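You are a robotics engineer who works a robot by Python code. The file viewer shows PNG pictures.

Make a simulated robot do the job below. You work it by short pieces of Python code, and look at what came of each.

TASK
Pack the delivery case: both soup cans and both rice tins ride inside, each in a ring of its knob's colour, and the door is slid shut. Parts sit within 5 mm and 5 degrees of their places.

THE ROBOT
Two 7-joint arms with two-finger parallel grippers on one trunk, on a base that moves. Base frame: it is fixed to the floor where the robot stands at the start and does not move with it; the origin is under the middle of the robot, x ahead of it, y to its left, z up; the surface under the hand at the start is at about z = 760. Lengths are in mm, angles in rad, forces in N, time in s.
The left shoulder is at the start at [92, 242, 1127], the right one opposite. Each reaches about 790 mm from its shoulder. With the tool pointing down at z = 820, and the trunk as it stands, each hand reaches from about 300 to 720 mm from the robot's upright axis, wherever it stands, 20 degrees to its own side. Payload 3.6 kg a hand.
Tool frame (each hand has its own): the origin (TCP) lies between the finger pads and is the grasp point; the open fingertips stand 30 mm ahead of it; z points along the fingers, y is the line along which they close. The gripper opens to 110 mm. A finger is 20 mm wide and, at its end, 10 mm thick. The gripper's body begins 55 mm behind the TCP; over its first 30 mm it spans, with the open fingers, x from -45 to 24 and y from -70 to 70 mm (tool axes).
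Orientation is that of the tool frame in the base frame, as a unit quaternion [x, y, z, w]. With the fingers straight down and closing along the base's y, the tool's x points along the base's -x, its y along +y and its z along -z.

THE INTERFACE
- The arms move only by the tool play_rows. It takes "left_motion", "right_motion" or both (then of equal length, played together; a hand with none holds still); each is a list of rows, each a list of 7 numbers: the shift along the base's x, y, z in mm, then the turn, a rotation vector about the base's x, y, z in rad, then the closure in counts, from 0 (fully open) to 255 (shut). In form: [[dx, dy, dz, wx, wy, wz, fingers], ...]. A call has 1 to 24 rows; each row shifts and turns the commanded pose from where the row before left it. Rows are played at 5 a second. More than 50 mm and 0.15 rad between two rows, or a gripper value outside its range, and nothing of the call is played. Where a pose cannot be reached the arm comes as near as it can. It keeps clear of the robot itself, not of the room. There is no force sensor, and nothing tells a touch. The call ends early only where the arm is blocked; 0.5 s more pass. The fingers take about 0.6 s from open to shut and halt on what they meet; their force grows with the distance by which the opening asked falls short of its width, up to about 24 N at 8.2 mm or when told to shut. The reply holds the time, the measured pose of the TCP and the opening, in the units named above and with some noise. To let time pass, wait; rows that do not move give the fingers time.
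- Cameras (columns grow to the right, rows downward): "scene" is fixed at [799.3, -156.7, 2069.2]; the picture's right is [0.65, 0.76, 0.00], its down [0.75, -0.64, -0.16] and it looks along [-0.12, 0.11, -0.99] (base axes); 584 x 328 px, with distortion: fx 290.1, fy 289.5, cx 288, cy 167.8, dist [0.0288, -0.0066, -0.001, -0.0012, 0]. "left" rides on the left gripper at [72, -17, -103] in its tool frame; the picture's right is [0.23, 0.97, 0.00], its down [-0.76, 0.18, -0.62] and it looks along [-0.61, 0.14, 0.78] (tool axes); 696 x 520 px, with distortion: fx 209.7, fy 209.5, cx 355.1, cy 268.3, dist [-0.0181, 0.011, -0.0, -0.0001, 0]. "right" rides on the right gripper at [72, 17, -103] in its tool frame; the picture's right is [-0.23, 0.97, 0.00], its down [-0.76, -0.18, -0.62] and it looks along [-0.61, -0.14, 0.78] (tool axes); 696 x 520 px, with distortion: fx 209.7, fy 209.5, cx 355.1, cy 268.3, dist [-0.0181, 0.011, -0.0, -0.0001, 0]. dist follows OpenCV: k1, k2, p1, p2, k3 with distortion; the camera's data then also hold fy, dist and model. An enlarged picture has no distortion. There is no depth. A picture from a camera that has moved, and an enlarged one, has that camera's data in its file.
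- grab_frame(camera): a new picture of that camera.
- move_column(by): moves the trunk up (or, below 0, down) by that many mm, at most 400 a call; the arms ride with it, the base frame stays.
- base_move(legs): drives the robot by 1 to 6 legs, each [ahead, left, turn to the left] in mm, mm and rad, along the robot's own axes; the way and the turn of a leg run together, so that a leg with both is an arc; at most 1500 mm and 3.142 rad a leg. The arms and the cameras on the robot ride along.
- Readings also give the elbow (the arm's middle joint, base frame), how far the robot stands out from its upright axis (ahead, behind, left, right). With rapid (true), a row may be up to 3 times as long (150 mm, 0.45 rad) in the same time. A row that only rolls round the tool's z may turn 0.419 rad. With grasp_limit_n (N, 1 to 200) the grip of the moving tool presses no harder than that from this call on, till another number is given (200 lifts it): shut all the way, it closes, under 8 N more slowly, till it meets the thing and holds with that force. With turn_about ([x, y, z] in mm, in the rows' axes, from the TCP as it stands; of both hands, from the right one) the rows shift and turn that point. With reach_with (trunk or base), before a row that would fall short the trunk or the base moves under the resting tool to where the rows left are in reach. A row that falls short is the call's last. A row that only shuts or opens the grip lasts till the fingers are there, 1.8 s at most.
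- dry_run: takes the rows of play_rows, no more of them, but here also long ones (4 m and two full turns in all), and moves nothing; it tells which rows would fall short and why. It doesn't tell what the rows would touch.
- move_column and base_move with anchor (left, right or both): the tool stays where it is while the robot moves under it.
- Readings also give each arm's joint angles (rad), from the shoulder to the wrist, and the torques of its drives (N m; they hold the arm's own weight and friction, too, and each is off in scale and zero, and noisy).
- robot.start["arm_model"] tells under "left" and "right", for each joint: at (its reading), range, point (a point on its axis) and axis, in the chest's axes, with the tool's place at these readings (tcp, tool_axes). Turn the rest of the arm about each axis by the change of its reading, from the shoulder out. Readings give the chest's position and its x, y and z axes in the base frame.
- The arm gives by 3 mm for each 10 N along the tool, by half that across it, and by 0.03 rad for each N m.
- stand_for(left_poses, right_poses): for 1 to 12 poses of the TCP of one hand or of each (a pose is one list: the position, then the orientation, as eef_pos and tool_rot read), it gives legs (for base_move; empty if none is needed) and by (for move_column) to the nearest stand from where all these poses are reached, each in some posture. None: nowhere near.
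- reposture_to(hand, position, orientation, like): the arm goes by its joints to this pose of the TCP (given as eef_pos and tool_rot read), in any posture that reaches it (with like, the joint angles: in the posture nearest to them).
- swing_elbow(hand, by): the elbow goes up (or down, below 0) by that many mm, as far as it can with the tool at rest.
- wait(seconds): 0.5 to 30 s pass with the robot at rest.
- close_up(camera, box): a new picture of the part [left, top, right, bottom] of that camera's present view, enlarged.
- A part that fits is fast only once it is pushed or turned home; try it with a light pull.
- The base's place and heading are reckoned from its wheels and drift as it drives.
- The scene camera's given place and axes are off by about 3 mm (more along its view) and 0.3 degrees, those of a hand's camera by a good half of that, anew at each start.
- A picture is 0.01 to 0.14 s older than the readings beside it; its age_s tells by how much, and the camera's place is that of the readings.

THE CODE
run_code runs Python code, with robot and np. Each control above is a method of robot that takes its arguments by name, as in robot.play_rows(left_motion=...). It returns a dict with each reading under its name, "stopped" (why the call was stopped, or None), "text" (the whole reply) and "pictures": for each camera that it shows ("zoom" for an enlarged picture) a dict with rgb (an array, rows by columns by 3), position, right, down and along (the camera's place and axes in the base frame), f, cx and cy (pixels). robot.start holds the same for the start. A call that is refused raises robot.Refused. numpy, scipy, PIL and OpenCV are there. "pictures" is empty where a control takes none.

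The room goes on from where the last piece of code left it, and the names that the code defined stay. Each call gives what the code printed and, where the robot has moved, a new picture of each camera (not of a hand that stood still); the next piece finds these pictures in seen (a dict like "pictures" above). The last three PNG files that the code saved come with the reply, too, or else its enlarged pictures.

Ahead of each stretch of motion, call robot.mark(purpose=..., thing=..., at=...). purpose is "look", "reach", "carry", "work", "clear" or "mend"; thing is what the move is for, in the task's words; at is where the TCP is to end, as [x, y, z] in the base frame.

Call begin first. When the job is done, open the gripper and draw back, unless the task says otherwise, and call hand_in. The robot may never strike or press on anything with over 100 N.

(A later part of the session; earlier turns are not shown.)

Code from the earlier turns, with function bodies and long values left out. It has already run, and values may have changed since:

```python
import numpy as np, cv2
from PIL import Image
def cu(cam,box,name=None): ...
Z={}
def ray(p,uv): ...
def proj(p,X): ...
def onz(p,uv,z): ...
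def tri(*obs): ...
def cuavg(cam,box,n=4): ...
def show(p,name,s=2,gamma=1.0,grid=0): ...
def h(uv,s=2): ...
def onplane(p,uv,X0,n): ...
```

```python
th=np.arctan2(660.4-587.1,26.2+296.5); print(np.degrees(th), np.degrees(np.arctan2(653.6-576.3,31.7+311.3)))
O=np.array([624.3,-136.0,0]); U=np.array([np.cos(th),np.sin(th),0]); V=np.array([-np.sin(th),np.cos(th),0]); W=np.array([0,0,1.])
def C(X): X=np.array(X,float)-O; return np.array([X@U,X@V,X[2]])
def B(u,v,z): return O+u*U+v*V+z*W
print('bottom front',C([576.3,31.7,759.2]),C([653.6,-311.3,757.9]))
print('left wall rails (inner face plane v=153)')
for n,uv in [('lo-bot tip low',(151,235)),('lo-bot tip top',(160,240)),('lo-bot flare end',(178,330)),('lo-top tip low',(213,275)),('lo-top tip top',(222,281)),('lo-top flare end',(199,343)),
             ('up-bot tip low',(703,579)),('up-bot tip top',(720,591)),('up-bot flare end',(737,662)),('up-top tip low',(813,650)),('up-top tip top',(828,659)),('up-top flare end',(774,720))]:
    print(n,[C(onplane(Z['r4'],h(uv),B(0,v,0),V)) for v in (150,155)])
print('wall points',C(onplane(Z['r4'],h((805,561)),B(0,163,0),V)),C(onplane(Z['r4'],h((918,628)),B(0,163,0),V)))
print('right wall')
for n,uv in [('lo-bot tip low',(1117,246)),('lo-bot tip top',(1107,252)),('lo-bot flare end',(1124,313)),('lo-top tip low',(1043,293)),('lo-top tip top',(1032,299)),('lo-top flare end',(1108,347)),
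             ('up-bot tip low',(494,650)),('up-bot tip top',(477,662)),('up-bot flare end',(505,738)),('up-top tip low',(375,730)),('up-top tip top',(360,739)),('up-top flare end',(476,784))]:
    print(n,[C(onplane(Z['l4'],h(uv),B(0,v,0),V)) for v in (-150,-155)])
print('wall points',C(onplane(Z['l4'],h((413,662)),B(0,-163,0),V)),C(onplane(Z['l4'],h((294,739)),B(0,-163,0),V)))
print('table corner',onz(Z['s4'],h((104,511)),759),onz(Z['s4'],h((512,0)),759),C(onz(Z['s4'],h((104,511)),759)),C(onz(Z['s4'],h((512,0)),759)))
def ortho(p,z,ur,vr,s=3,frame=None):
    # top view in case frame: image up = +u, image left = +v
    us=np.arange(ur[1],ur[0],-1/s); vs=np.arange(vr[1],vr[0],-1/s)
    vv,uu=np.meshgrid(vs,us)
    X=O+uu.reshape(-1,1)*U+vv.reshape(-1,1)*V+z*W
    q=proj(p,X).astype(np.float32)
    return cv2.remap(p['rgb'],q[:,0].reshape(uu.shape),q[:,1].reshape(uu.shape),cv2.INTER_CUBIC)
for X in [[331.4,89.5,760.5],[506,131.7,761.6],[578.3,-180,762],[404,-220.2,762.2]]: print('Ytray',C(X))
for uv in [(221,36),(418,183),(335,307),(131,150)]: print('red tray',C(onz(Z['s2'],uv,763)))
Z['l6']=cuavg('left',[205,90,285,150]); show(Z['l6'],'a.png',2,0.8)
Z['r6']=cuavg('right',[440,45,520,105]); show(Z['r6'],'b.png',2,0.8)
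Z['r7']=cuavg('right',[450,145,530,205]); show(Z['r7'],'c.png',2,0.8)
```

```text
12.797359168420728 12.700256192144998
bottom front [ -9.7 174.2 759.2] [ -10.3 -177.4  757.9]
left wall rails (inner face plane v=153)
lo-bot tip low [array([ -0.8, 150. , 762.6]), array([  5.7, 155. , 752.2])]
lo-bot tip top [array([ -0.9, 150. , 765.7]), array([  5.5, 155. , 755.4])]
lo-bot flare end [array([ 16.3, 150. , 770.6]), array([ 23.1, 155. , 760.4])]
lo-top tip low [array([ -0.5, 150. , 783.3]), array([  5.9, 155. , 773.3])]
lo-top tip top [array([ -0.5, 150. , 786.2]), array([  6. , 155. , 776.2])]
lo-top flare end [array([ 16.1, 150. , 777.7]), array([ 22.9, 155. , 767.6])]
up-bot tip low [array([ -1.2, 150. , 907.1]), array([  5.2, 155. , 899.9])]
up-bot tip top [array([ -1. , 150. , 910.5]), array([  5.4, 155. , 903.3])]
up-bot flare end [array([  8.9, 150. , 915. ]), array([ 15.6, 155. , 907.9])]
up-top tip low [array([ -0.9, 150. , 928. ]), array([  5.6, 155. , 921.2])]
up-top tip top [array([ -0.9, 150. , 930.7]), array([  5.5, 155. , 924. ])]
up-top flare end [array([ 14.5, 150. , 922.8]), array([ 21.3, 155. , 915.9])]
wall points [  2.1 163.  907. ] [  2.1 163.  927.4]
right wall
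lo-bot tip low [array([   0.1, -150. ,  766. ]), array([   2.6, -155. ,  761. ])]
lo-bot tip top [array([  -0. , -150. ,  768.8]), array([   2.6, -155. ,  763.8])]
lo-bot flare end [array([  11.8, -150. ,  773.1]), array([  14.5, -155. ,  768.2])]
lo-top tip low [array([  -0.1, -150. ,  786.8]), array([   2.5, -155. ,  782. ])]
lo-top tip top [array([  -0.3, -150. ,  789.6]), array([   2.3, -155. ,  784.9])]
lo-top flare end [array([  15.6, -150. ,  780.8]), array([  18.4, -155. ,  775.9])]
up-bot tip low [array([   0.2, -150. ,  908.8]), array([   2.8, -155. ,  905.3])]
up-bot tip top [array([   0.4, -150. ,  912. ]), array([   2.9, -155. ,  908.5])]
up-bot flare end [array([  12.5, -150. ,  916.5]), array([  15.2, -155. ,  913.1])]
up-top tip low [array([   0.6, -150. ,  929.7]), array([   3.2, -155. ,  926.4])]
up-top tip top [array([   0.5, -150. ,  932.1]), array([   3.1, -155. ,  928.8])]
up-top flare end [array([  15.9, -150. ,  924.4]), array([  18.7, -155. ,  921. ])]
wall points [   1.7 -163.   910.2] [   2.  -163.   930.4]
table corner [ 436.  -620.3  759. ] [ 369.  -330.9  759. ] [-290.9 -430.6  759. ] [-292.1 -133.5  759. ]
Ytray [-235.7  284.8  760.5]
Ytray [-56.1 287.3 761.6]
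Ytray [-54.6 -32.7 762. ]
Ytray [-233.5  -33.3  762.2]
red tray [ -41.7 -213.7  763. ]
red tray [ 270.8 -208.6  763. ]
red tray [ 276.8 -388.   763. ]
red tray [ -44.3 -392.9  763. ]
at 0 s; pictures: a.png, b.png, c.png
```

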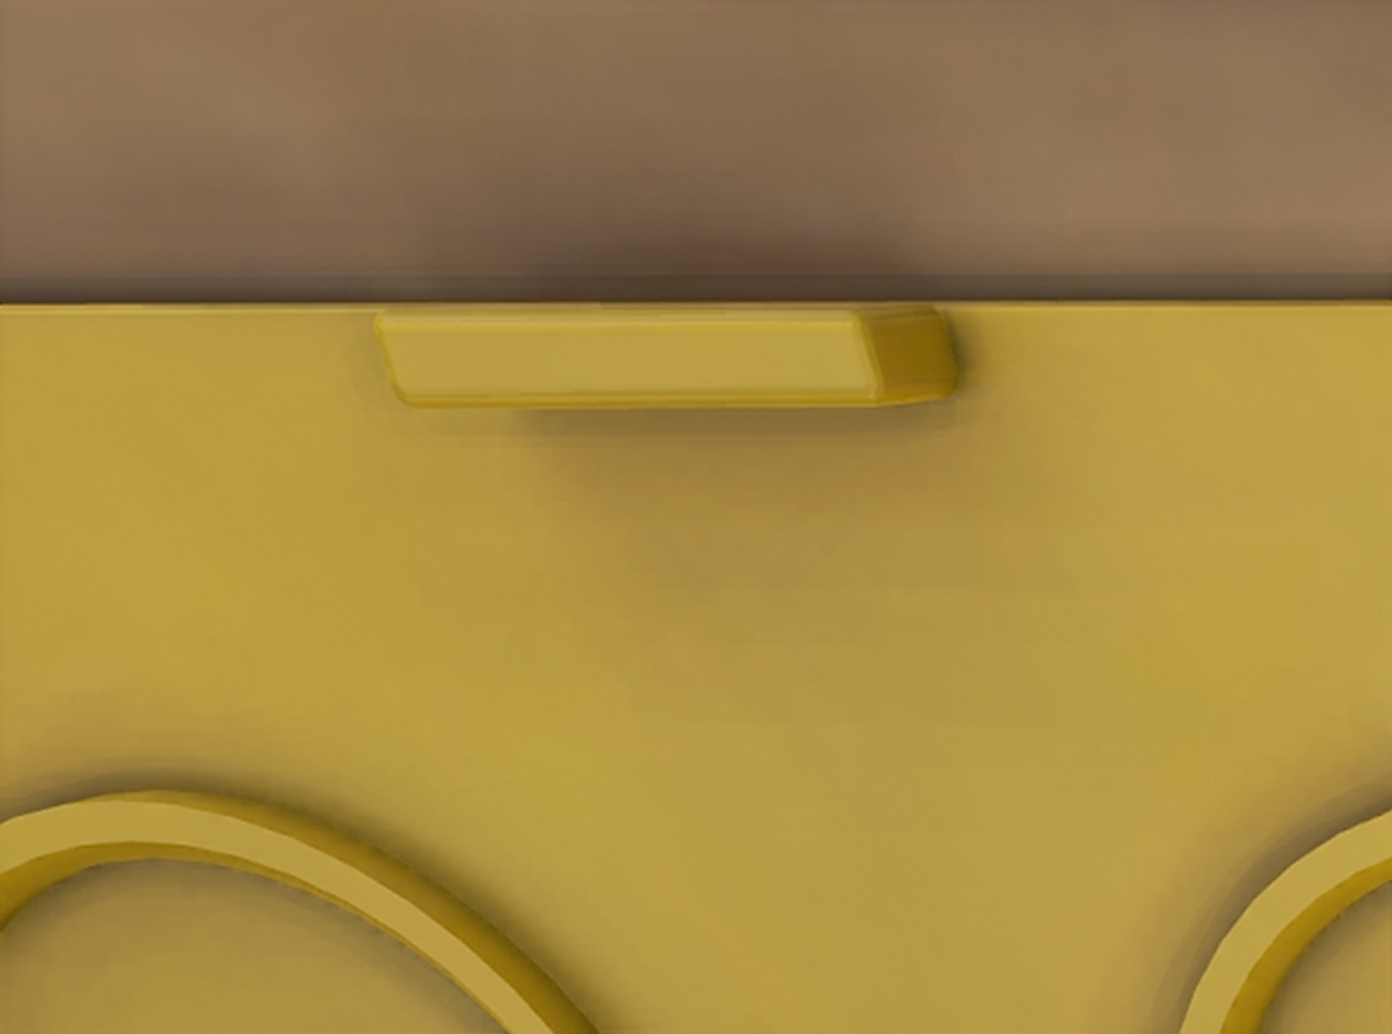

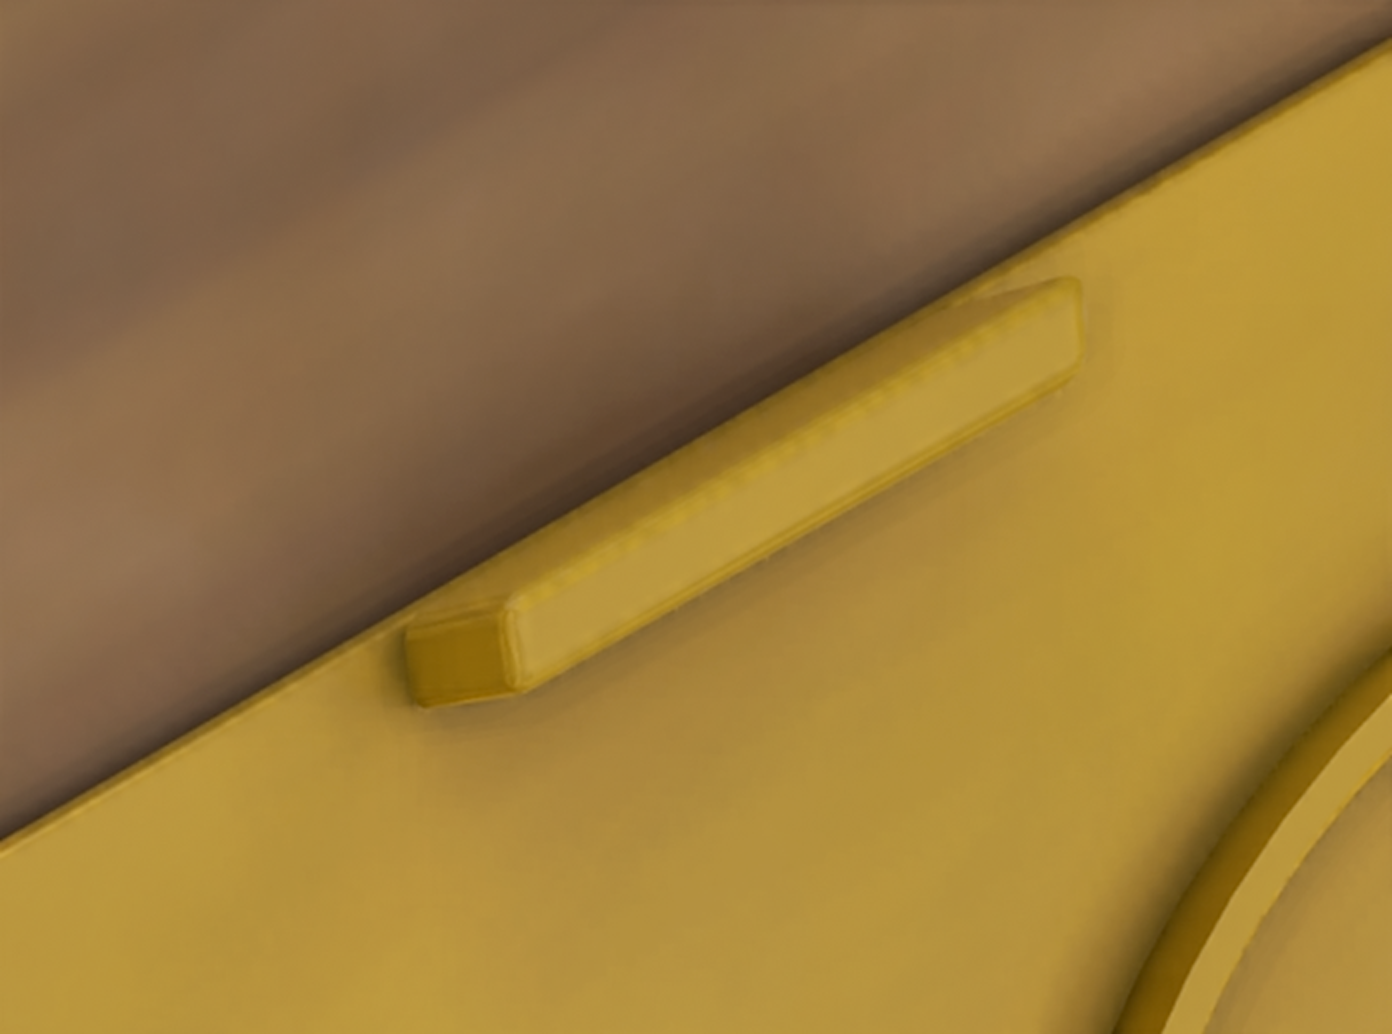

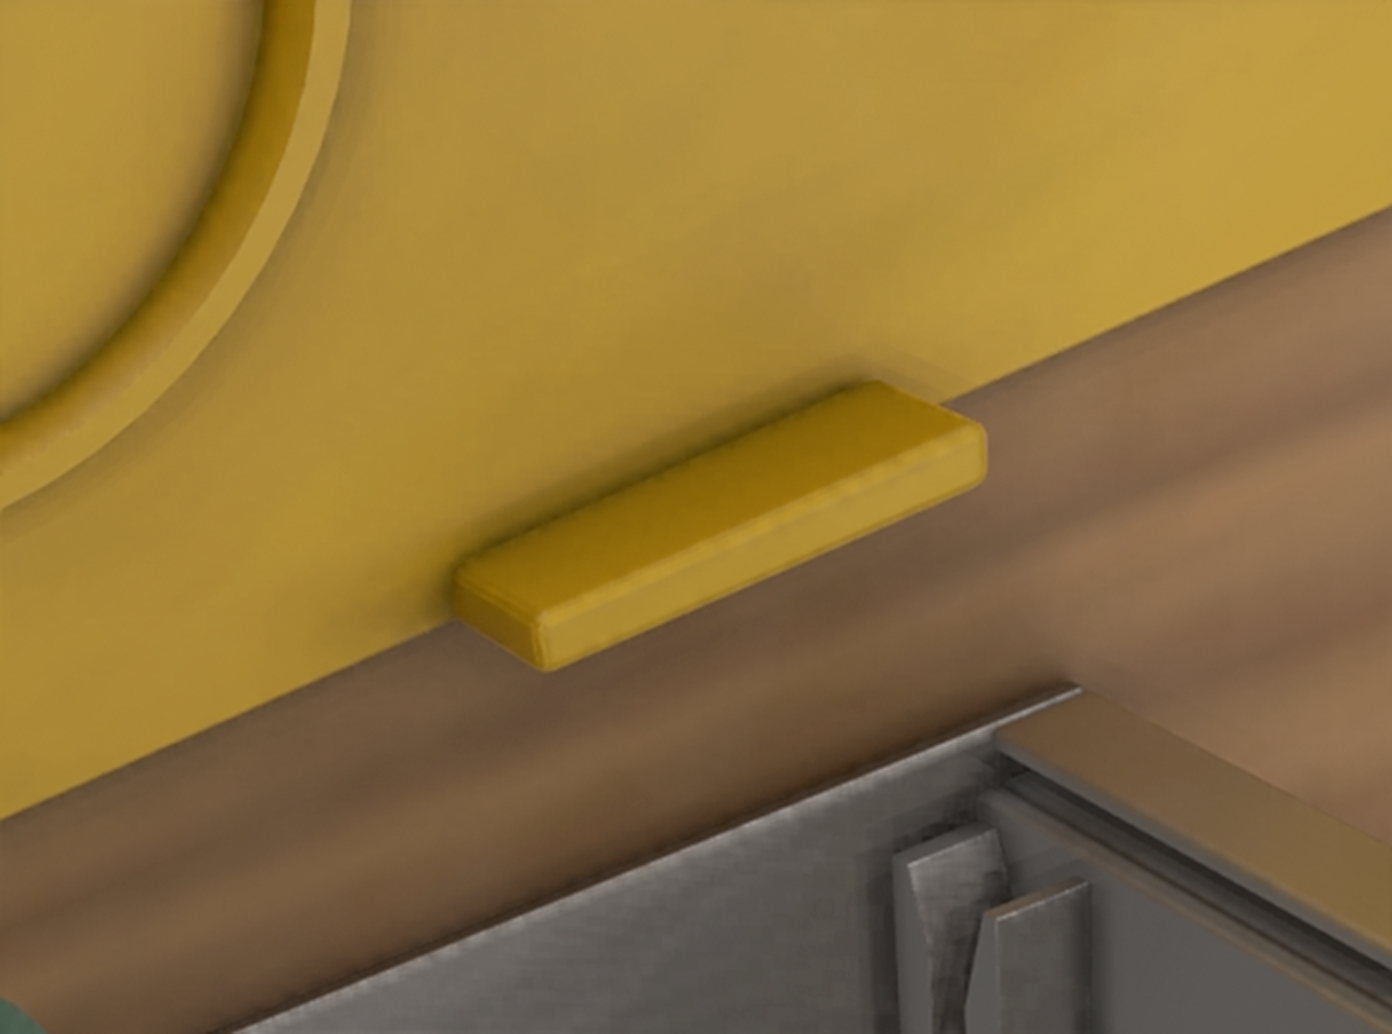

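```python
print('near tab top corners')
for a,b in [((378,314),(512,602)),((402,404),(523,692)),((862,312),(1080,278)),((880,404),(1082,372))]:
    X,e=tri((Z['l6'],h(a)),(Z['r6'],h(b))); print(C(X),e)
print('far tab base/top', C(onz(Z['r7'],h((456,574)),762)),C(onz(Z['r7'],h((878,381)),762)))
P=onz(Z['r7'],h((456,574)),762)
print(C(onplane(Z['r7'],h((540,617)),P,U)),C(onplane(Z['r7'],h((984,424)),P,U)))
def circ(P):
    P=np.array(P)[:,:2];A=np.c_[2*P,np.ones(len(P))];s=np.linalg.lstsq(A,(P**2).sum(1),rcond=None)[0]
    return s[:2],np.sqrt(s[2]+s[0]**2+s[1]**2)
Z['sy']=cuavg('scene',[218,100,300,180],6)
Z['sr']=cuavg('scene',[200,210,292,296],6)
Z['ly']=cuavg('left',[150,90,350,215],4)
im=ortho(Z['ly'],770,(-250,-40),(-50,300),4); Image.fromarray(im).save('a.png')
im=ortho(Z['sr'],770,(-60,290),(-410,-190),3); Image.fromarray(im).save('b.png')
Z['ld']=cuavg('left',[430,175,505,240],4); show(Z['ld'],'c.png',2,0.5)
```

```text
near tab top corners
[-235.2  100.2  786.3] [1.5 1.5]
[-228.1  100.2  786.7] [1.7 1.7]
[-235.6  148.4  786. ] [1.4 1.4]
[-228.6  148.2  786.2] [1.8 1.8]
far tab base/top [-62.8 102.4 762. ] [-63.9 151.  762. ]
[-62.8 103.4 782. ] [-62.8 152.6 781.5]
at 0 s; pictures: a.png, b.png, c.png
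```

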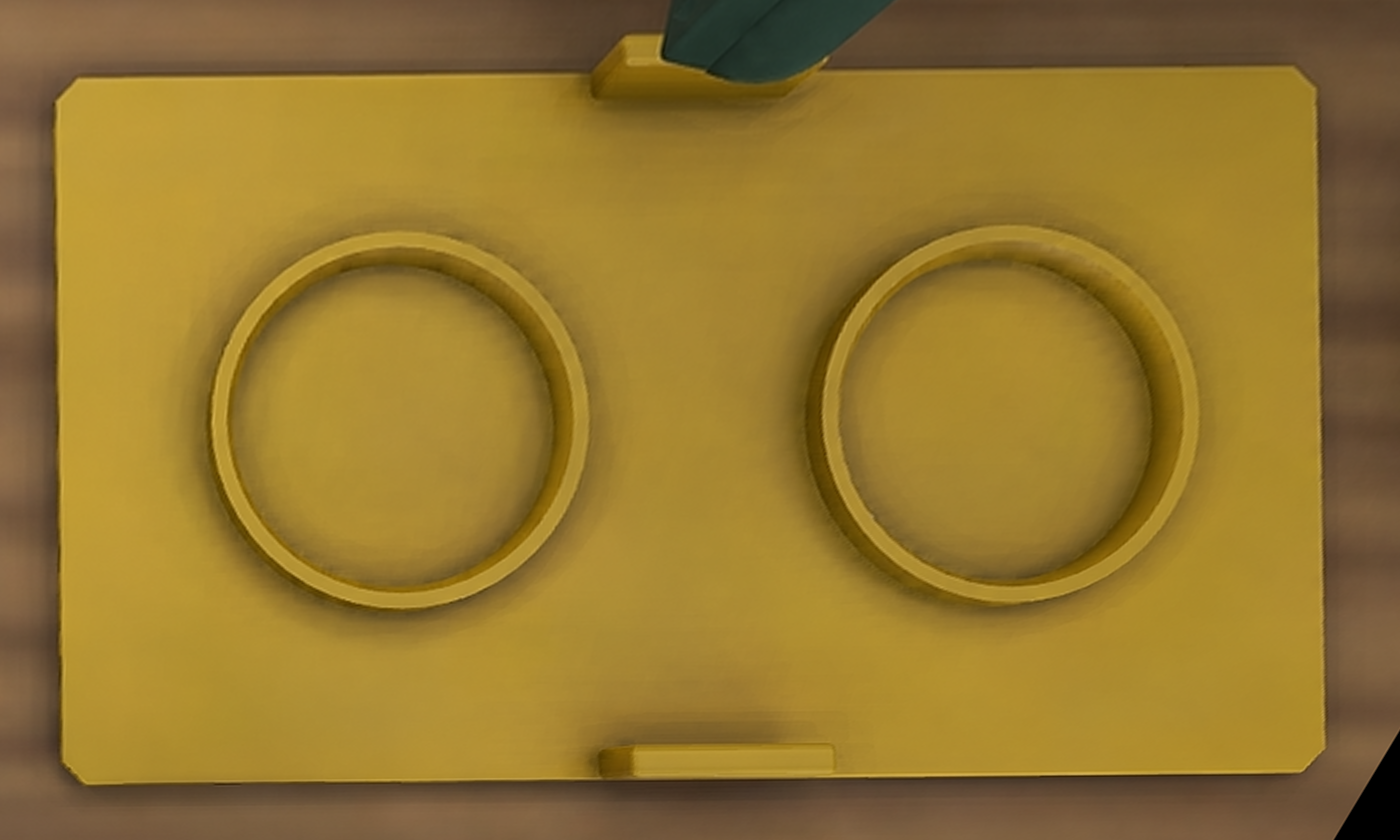

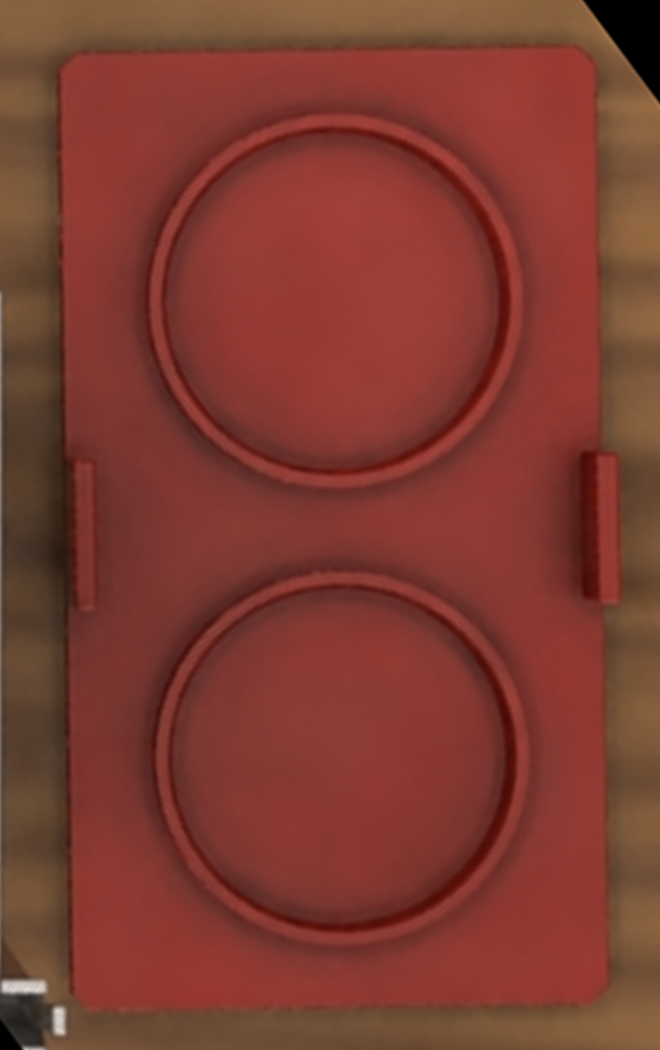

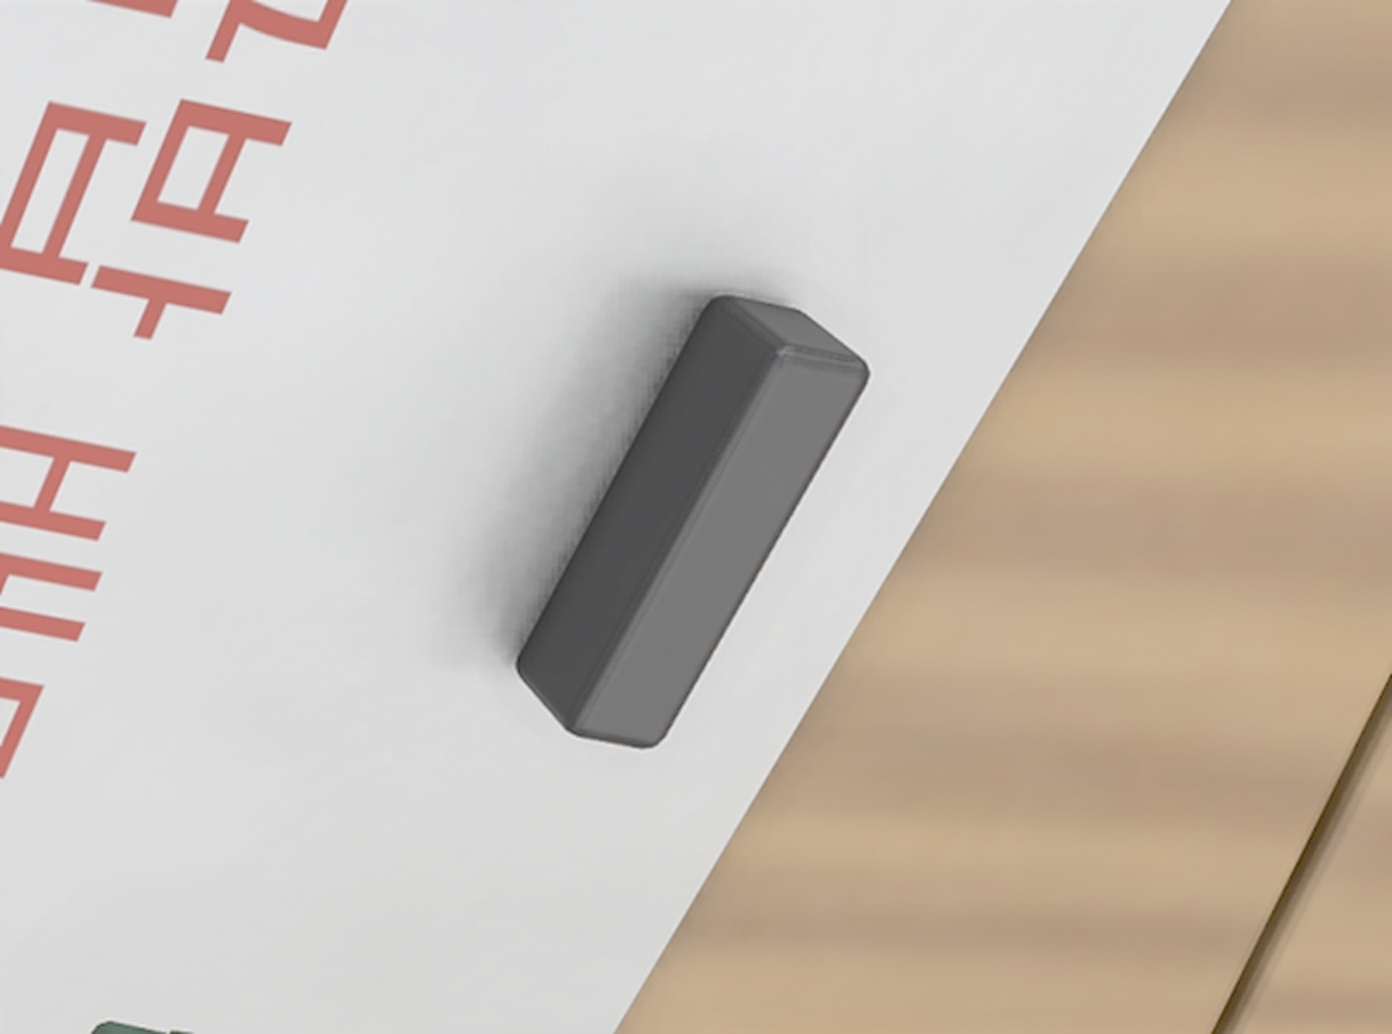

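```python
def cring(c,r,z,n=72):
    a=np.linspace(0,2*np.pi,n); return np.c_[c[0]+r*np.cos(a),c[1]+r*np.sin(a),np.full(n,z)]
for nm,p,pts,z in [('soupR lid',Z['s4'],[(250,447),(381,315),(511,440),(378,580)],846),('riceR lid',Z['s4'],[(650,192),(772,71),(894,190),(772,313)],802),
                   ('soupL lid',Z['s5'],[(561,172),(672,66),(786,174),(675,280)],846),('riceL lid',Z['s5'],[(346,480),(453,376),(562,482),(455,585)],802),
                   ('soupR knob',Z['s4'],[(331,447),(361,416),(391,447),(361,477)],873),('riceR knob',Z['s4'],[(731,187),(760,158),(789,187),(760,216)],833),
                   ('soupL knob',Z['s5'],[(659,157),(685,131),(712,157),(685,183)],873),('riceL knob',Z['s5'],[(439,468),(464,443),(490,468),(464,493)],833)]:
    c,r=circ([onz(p,h(q),z) for q in pts]); print(nm,c,round(r,1),C([c[0],c[1],z]))
c,r=circ([onz(Z['s4'],h(q),759) for q in [(570,440),(540,358),(480,329),(540,525),(480,560)]]);print('soupR base',c,r)
c,r=circ([onz(Z['s5'],h(q),759) for q in [(520,235),(545,300),(625,333),(690,312),(535,185)]]);print('soupL base',c,r)
c,r=circ([onz(Z['l5'],h(q),759) for q in [(235,338),(290,303),(352,292),(420,304),(470,334)]]);print('riceL foot',c,r)
c,r=circ([onz(Z['l5'],h(q),759) for q in [(832,420),(850,352),(920,286),(1050,246)]]);print('soupL base',c,r)
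for z in (798,802,806):
    c,r=circ([onz(Z['l5'],h(q),z) for q in [(134,550),(180,450),(350,389),(520,445),(577,540),(530,640)]]);print('riceL lid',z,c,r)
# door handle
for uv in [(716,293),(797,307),(515,665)]: print('handle base',onz(Z['ld'],h(uv),762))
P=onz(Z['ld'],h((716,293)),762); P2=onz(Z['ld'],h((515,665)),762); dd=(P2-P)/np.linalg.norm(P2-P); nn=np.cross(W,dd)
print(dd*1000,onplane(Z['ld'],h((781,348)),P,nn),onplane(Z['ld'],h((571,734)),P,nn))
for uv in [(781,348),(873,366),(657,751),(571,734)]: print('handle top',onz(Z['ld'],h(uv),784))
for uv in [(126,136),(268,15),(440,184),(298,313)]: print('door',onz(Z['s3'],uv,762))
for uv in [(210,42),(549,132),(115,443)]: print('door L',onz(Z['l2'],uv,762))
Z['r8']=cuavg('right',[590,215,680,282],4); show(Z['r8'],'a.png',2,0.7)
Z['l8']=cuavg('left',[60,130,180,220],4); show(Z['l8'],'b.png',2,0.7)
Z['l9']=cuavg('left',[0,270,90,337],4); show(Z['l9'],'c.png',2,0.7)
```

```text
soupR lid [ 515.7 -482.3] 56.5 [-182.6 -313.7  846. ]
riceR lid [ 529.8 -289.2] 55.3 [-126.1 -128.5  802. ]
soupL lid [699.4 434.6] 56.9 [199.6 539.8 846. ]
riceL lid [743.1 256.3] 55.4 [202.7 356.2 802. ]
soupR knob [ 516.6 -481.4] 12.7 [-181.5 -312.9  873. ]
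riceR knob [ 531.5 -288.9] 12.9 [-124.3 -128.5  833. ]
soupL knob [699.7 431.5] 13.3 [199.2 536.8 873. ]
riceL knob [743.4 254.3] 12.9 [202.6 354.3 833. ]
soupR base [ 517.3 -479.1] 54.4728400696463
soupL base [700.7 429.5] 54.236053520834986
riceL foot [740.3 250.6] 37.99306111113446
soupL base [696.8 420.5] 49.76908182508562
riceL lid 798 [756.2 254. ] 56.26442605715554
riceL lid 802 [752.1 252.8] 55.75083020086612
riceL lid 806 [748.1 251.6] 55.237234344566474
handle base [414.2 409.1 762. ]
handle base [413.3 421.5 762. ]
handle base [472.  410.8 762. ]
[999.6  29.5   0. ] [414.5 409.1 783.4] [472.5 410.8 784.6]
handle top [414.3 408.7 784. ]
handle top [413.6 422.5 784. ]
handle top [472.3 425.1 784. ]
handle top [472.7 411.2 784. ]
door [280.7 186.4 762. ]
door [271.9 455.7 762. ]
door [614.3 468.7 762. ]
door [624.2 199.4 762. ]
door L [280.8 182.7 762. ]
door L [270.6 451.5 762. ]
door L [621.5 194.9 762. ]
at 0 s; pictures: a.png, b.png, c.png
```

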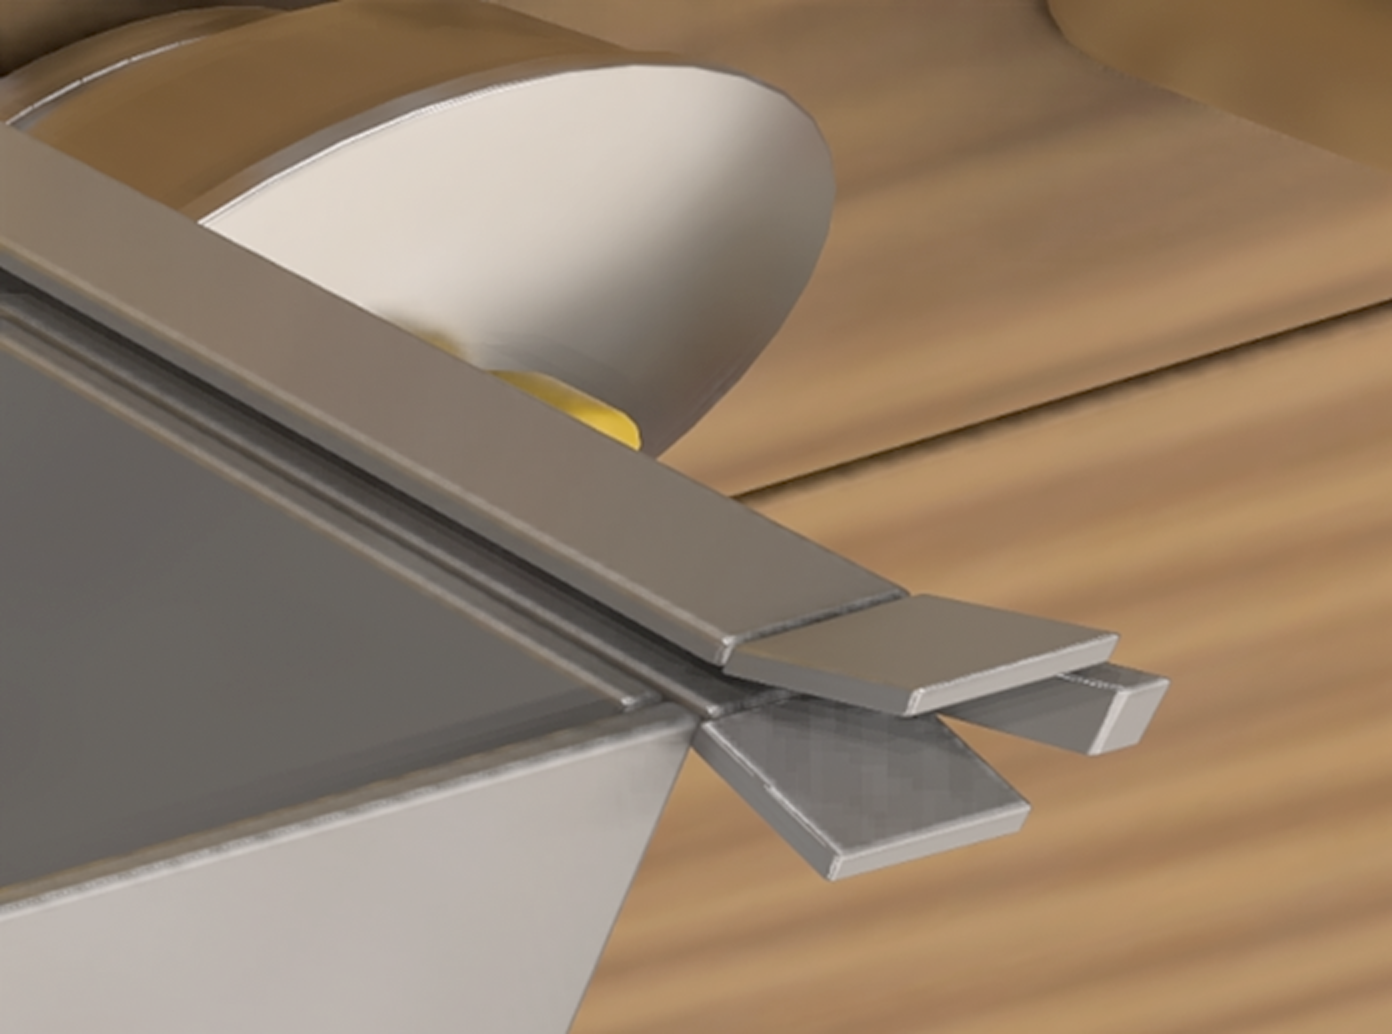

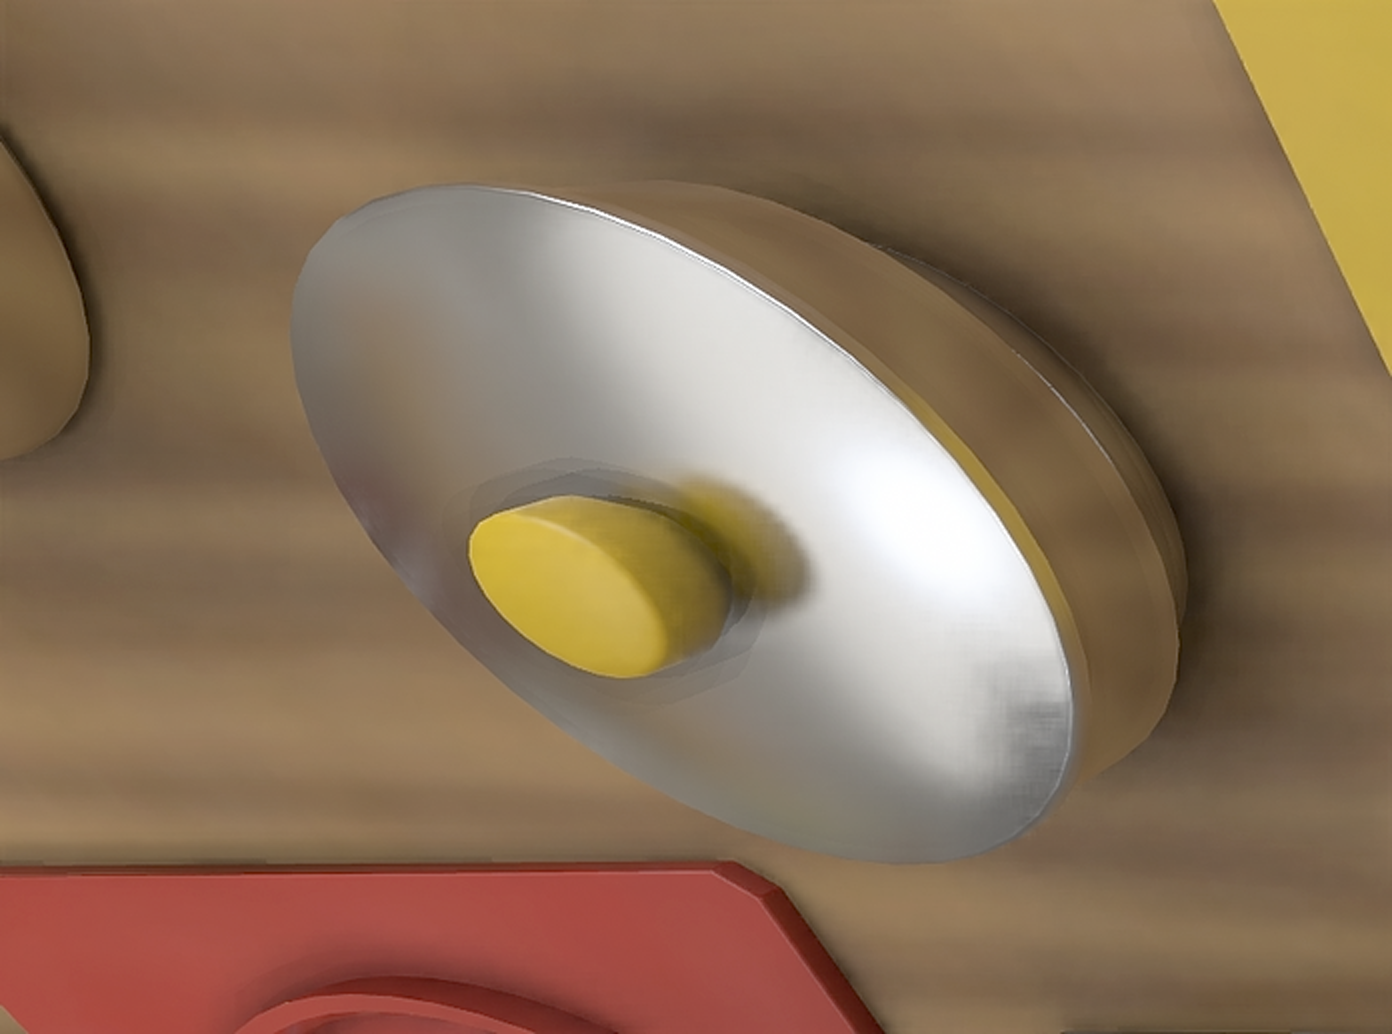

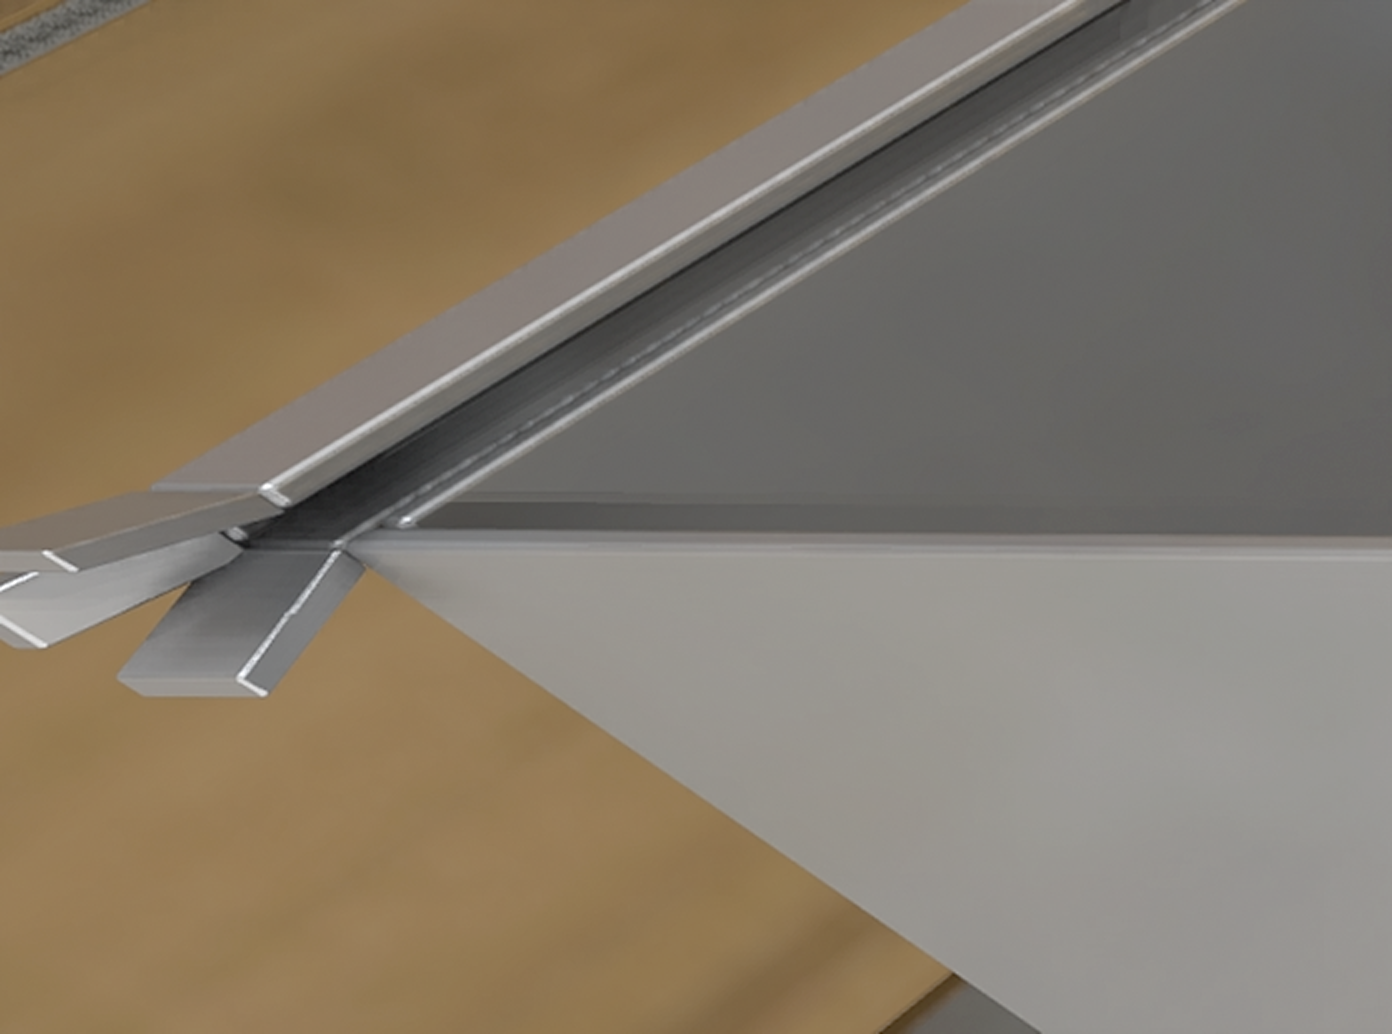

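```python
from scipy.spatial.transform import Rotation as Rot, Slerp
def Rz(a): return Rot.from_rotvec([0,0,a])
R0=Rot.from_quat([0,1,0,0])
def ori(yaw_deg=0,tilt_deg=0,frame=True):
    # yaw about z from case heading, tilt about the closing axis (fingers point away from camera side when >0)
    return Rz((th if frame else 0)+np.radians(yaw_deg))*Rot.from_rotvec([0,-np.radians(tilt_deg),0])*R0
def tcp_from_tip(tip,R,back=30): return np.array(tip)-back*R.apply([0,0,1])
print(ori(0,35).as_matrix()*100)
S=dict(robot.start)
def pose(hand,st=None):
    st=st or S
    return np.array(st[hand+'_eef_pos'],float),Rot.from_quat(st[hand+'_tool_rot'])
def longrows(hand,wps,g=0,st=None):
    p,R=pose(hand,st); rows=[]
    for q,Q in wps:
        rows.append([*(np.array(q)-p),*((Q*R.inv()).as_rotvec()),g]); p,R=np.array(q),Q
    return [[float(x) for x in r] for r in rows]
def dry(hand,wps):
    try:
        r=robot.dry_run(**{hand+'_motion':longrows(hand,wps)}); print(r['text'])
    except robot.Refused as e: print('refused',e)
def PL(p,R): return [float(x) for x in [*p,*R.as_quat()]]
Ry=ori(-90,0)
dry('right',[(B(-231.5,124.5,880),Ry),(B(-231.5,124.5,795),Ry),(B(-231.5,124.5,954),Ry),(B(-200,0,954),Ry),(B(-105,0,954),Ry)])
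for t in (0,20,35,45):
    R=ori(0,t); p=tcp_from_tip(B(115,-388,768),R)
    print('tilt',t); dry('right',[(p+[0,0,120],R),(p,R)])
    print(robot.stand_for(right_poses=[PL(p,R)])['text'])
```

```text
[[-79.9 -22.2  55.9]
 [-18.1  97.5  12.7]
 [-57.4  -0.  -81.9]]
every row is in reach
tilt 0
right hand would fall short: row 1, 2 (row 1: joint 7 at its end (1 is at the shoulder); short by 475.0 mm and 0.244 rad; no clear posture reaches the last pose from here; it does with the base 200.0 mm ahead and 0.0 to the left and the trunk moved by -150.0; with reach_with the robot looks for a place from which the rows are in reach)
legs: [[225.0, -150.0, 0.0], [0.0, 0.0, 0.262]]
by: 0.0
tilt 20
right hand would fall short: row 1, 2 (row 1: joint 7 at its end (1 is at the shoulder); short by 464.0 mm and 0.401 rad; no clear posture reaches the last pose from here; it does with the base 100.0 mm ahead and 0.0 to the left and the trunk moved by -150.0; with reach_with the robot looks for a place from which the rows are in reach)
legs: [[225.0, -150.0, 0.0]]
by: 0.0
tilt 35
right hand would fall short: row 1, 2 (row 1: joint 7 at its end (1 is at the shoulder); short by 453.0 mm and 0.611 rad; the last pose is in reach with the trunk moved by -200.0 mm; with reach_with the robot looks for a place from which the rows are in reach)
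legs: [[225.0, -75.0, 0.0]]
by: 0.0
tilt 45
right hand would fall short: row 1, 2 (row 1: joint 7 at its end (1 is at the shoulder); short by 437.0 mm and 0.75 rad; the last pose is in reach with the trunk moved by -150.0 mm; with reach_with the robot looks for a place from which the rows are in reach)
legs: [[225.0, -75.0, 0.0]]
by: 0.0
at 0 s; pictures: scene
```

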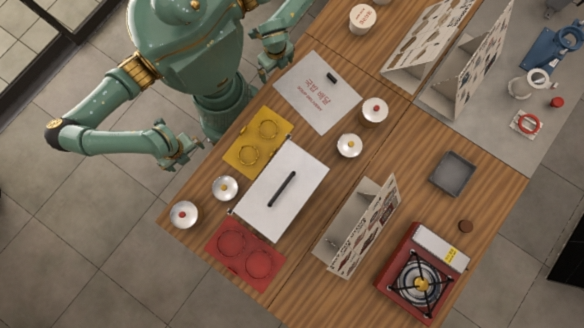

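```python
show(cuavg('scene',[130,110,230,180],4),'a.png',2,0.7)
show(cuavg('scene',[230,10,330,90],4),'b.png',2,0.7)
show(cuavg('scene',[60,0,330,200],3),'c.png',2,0.7)
```

```text
at 0 s; pictures: a.png, b.png, c.png
```

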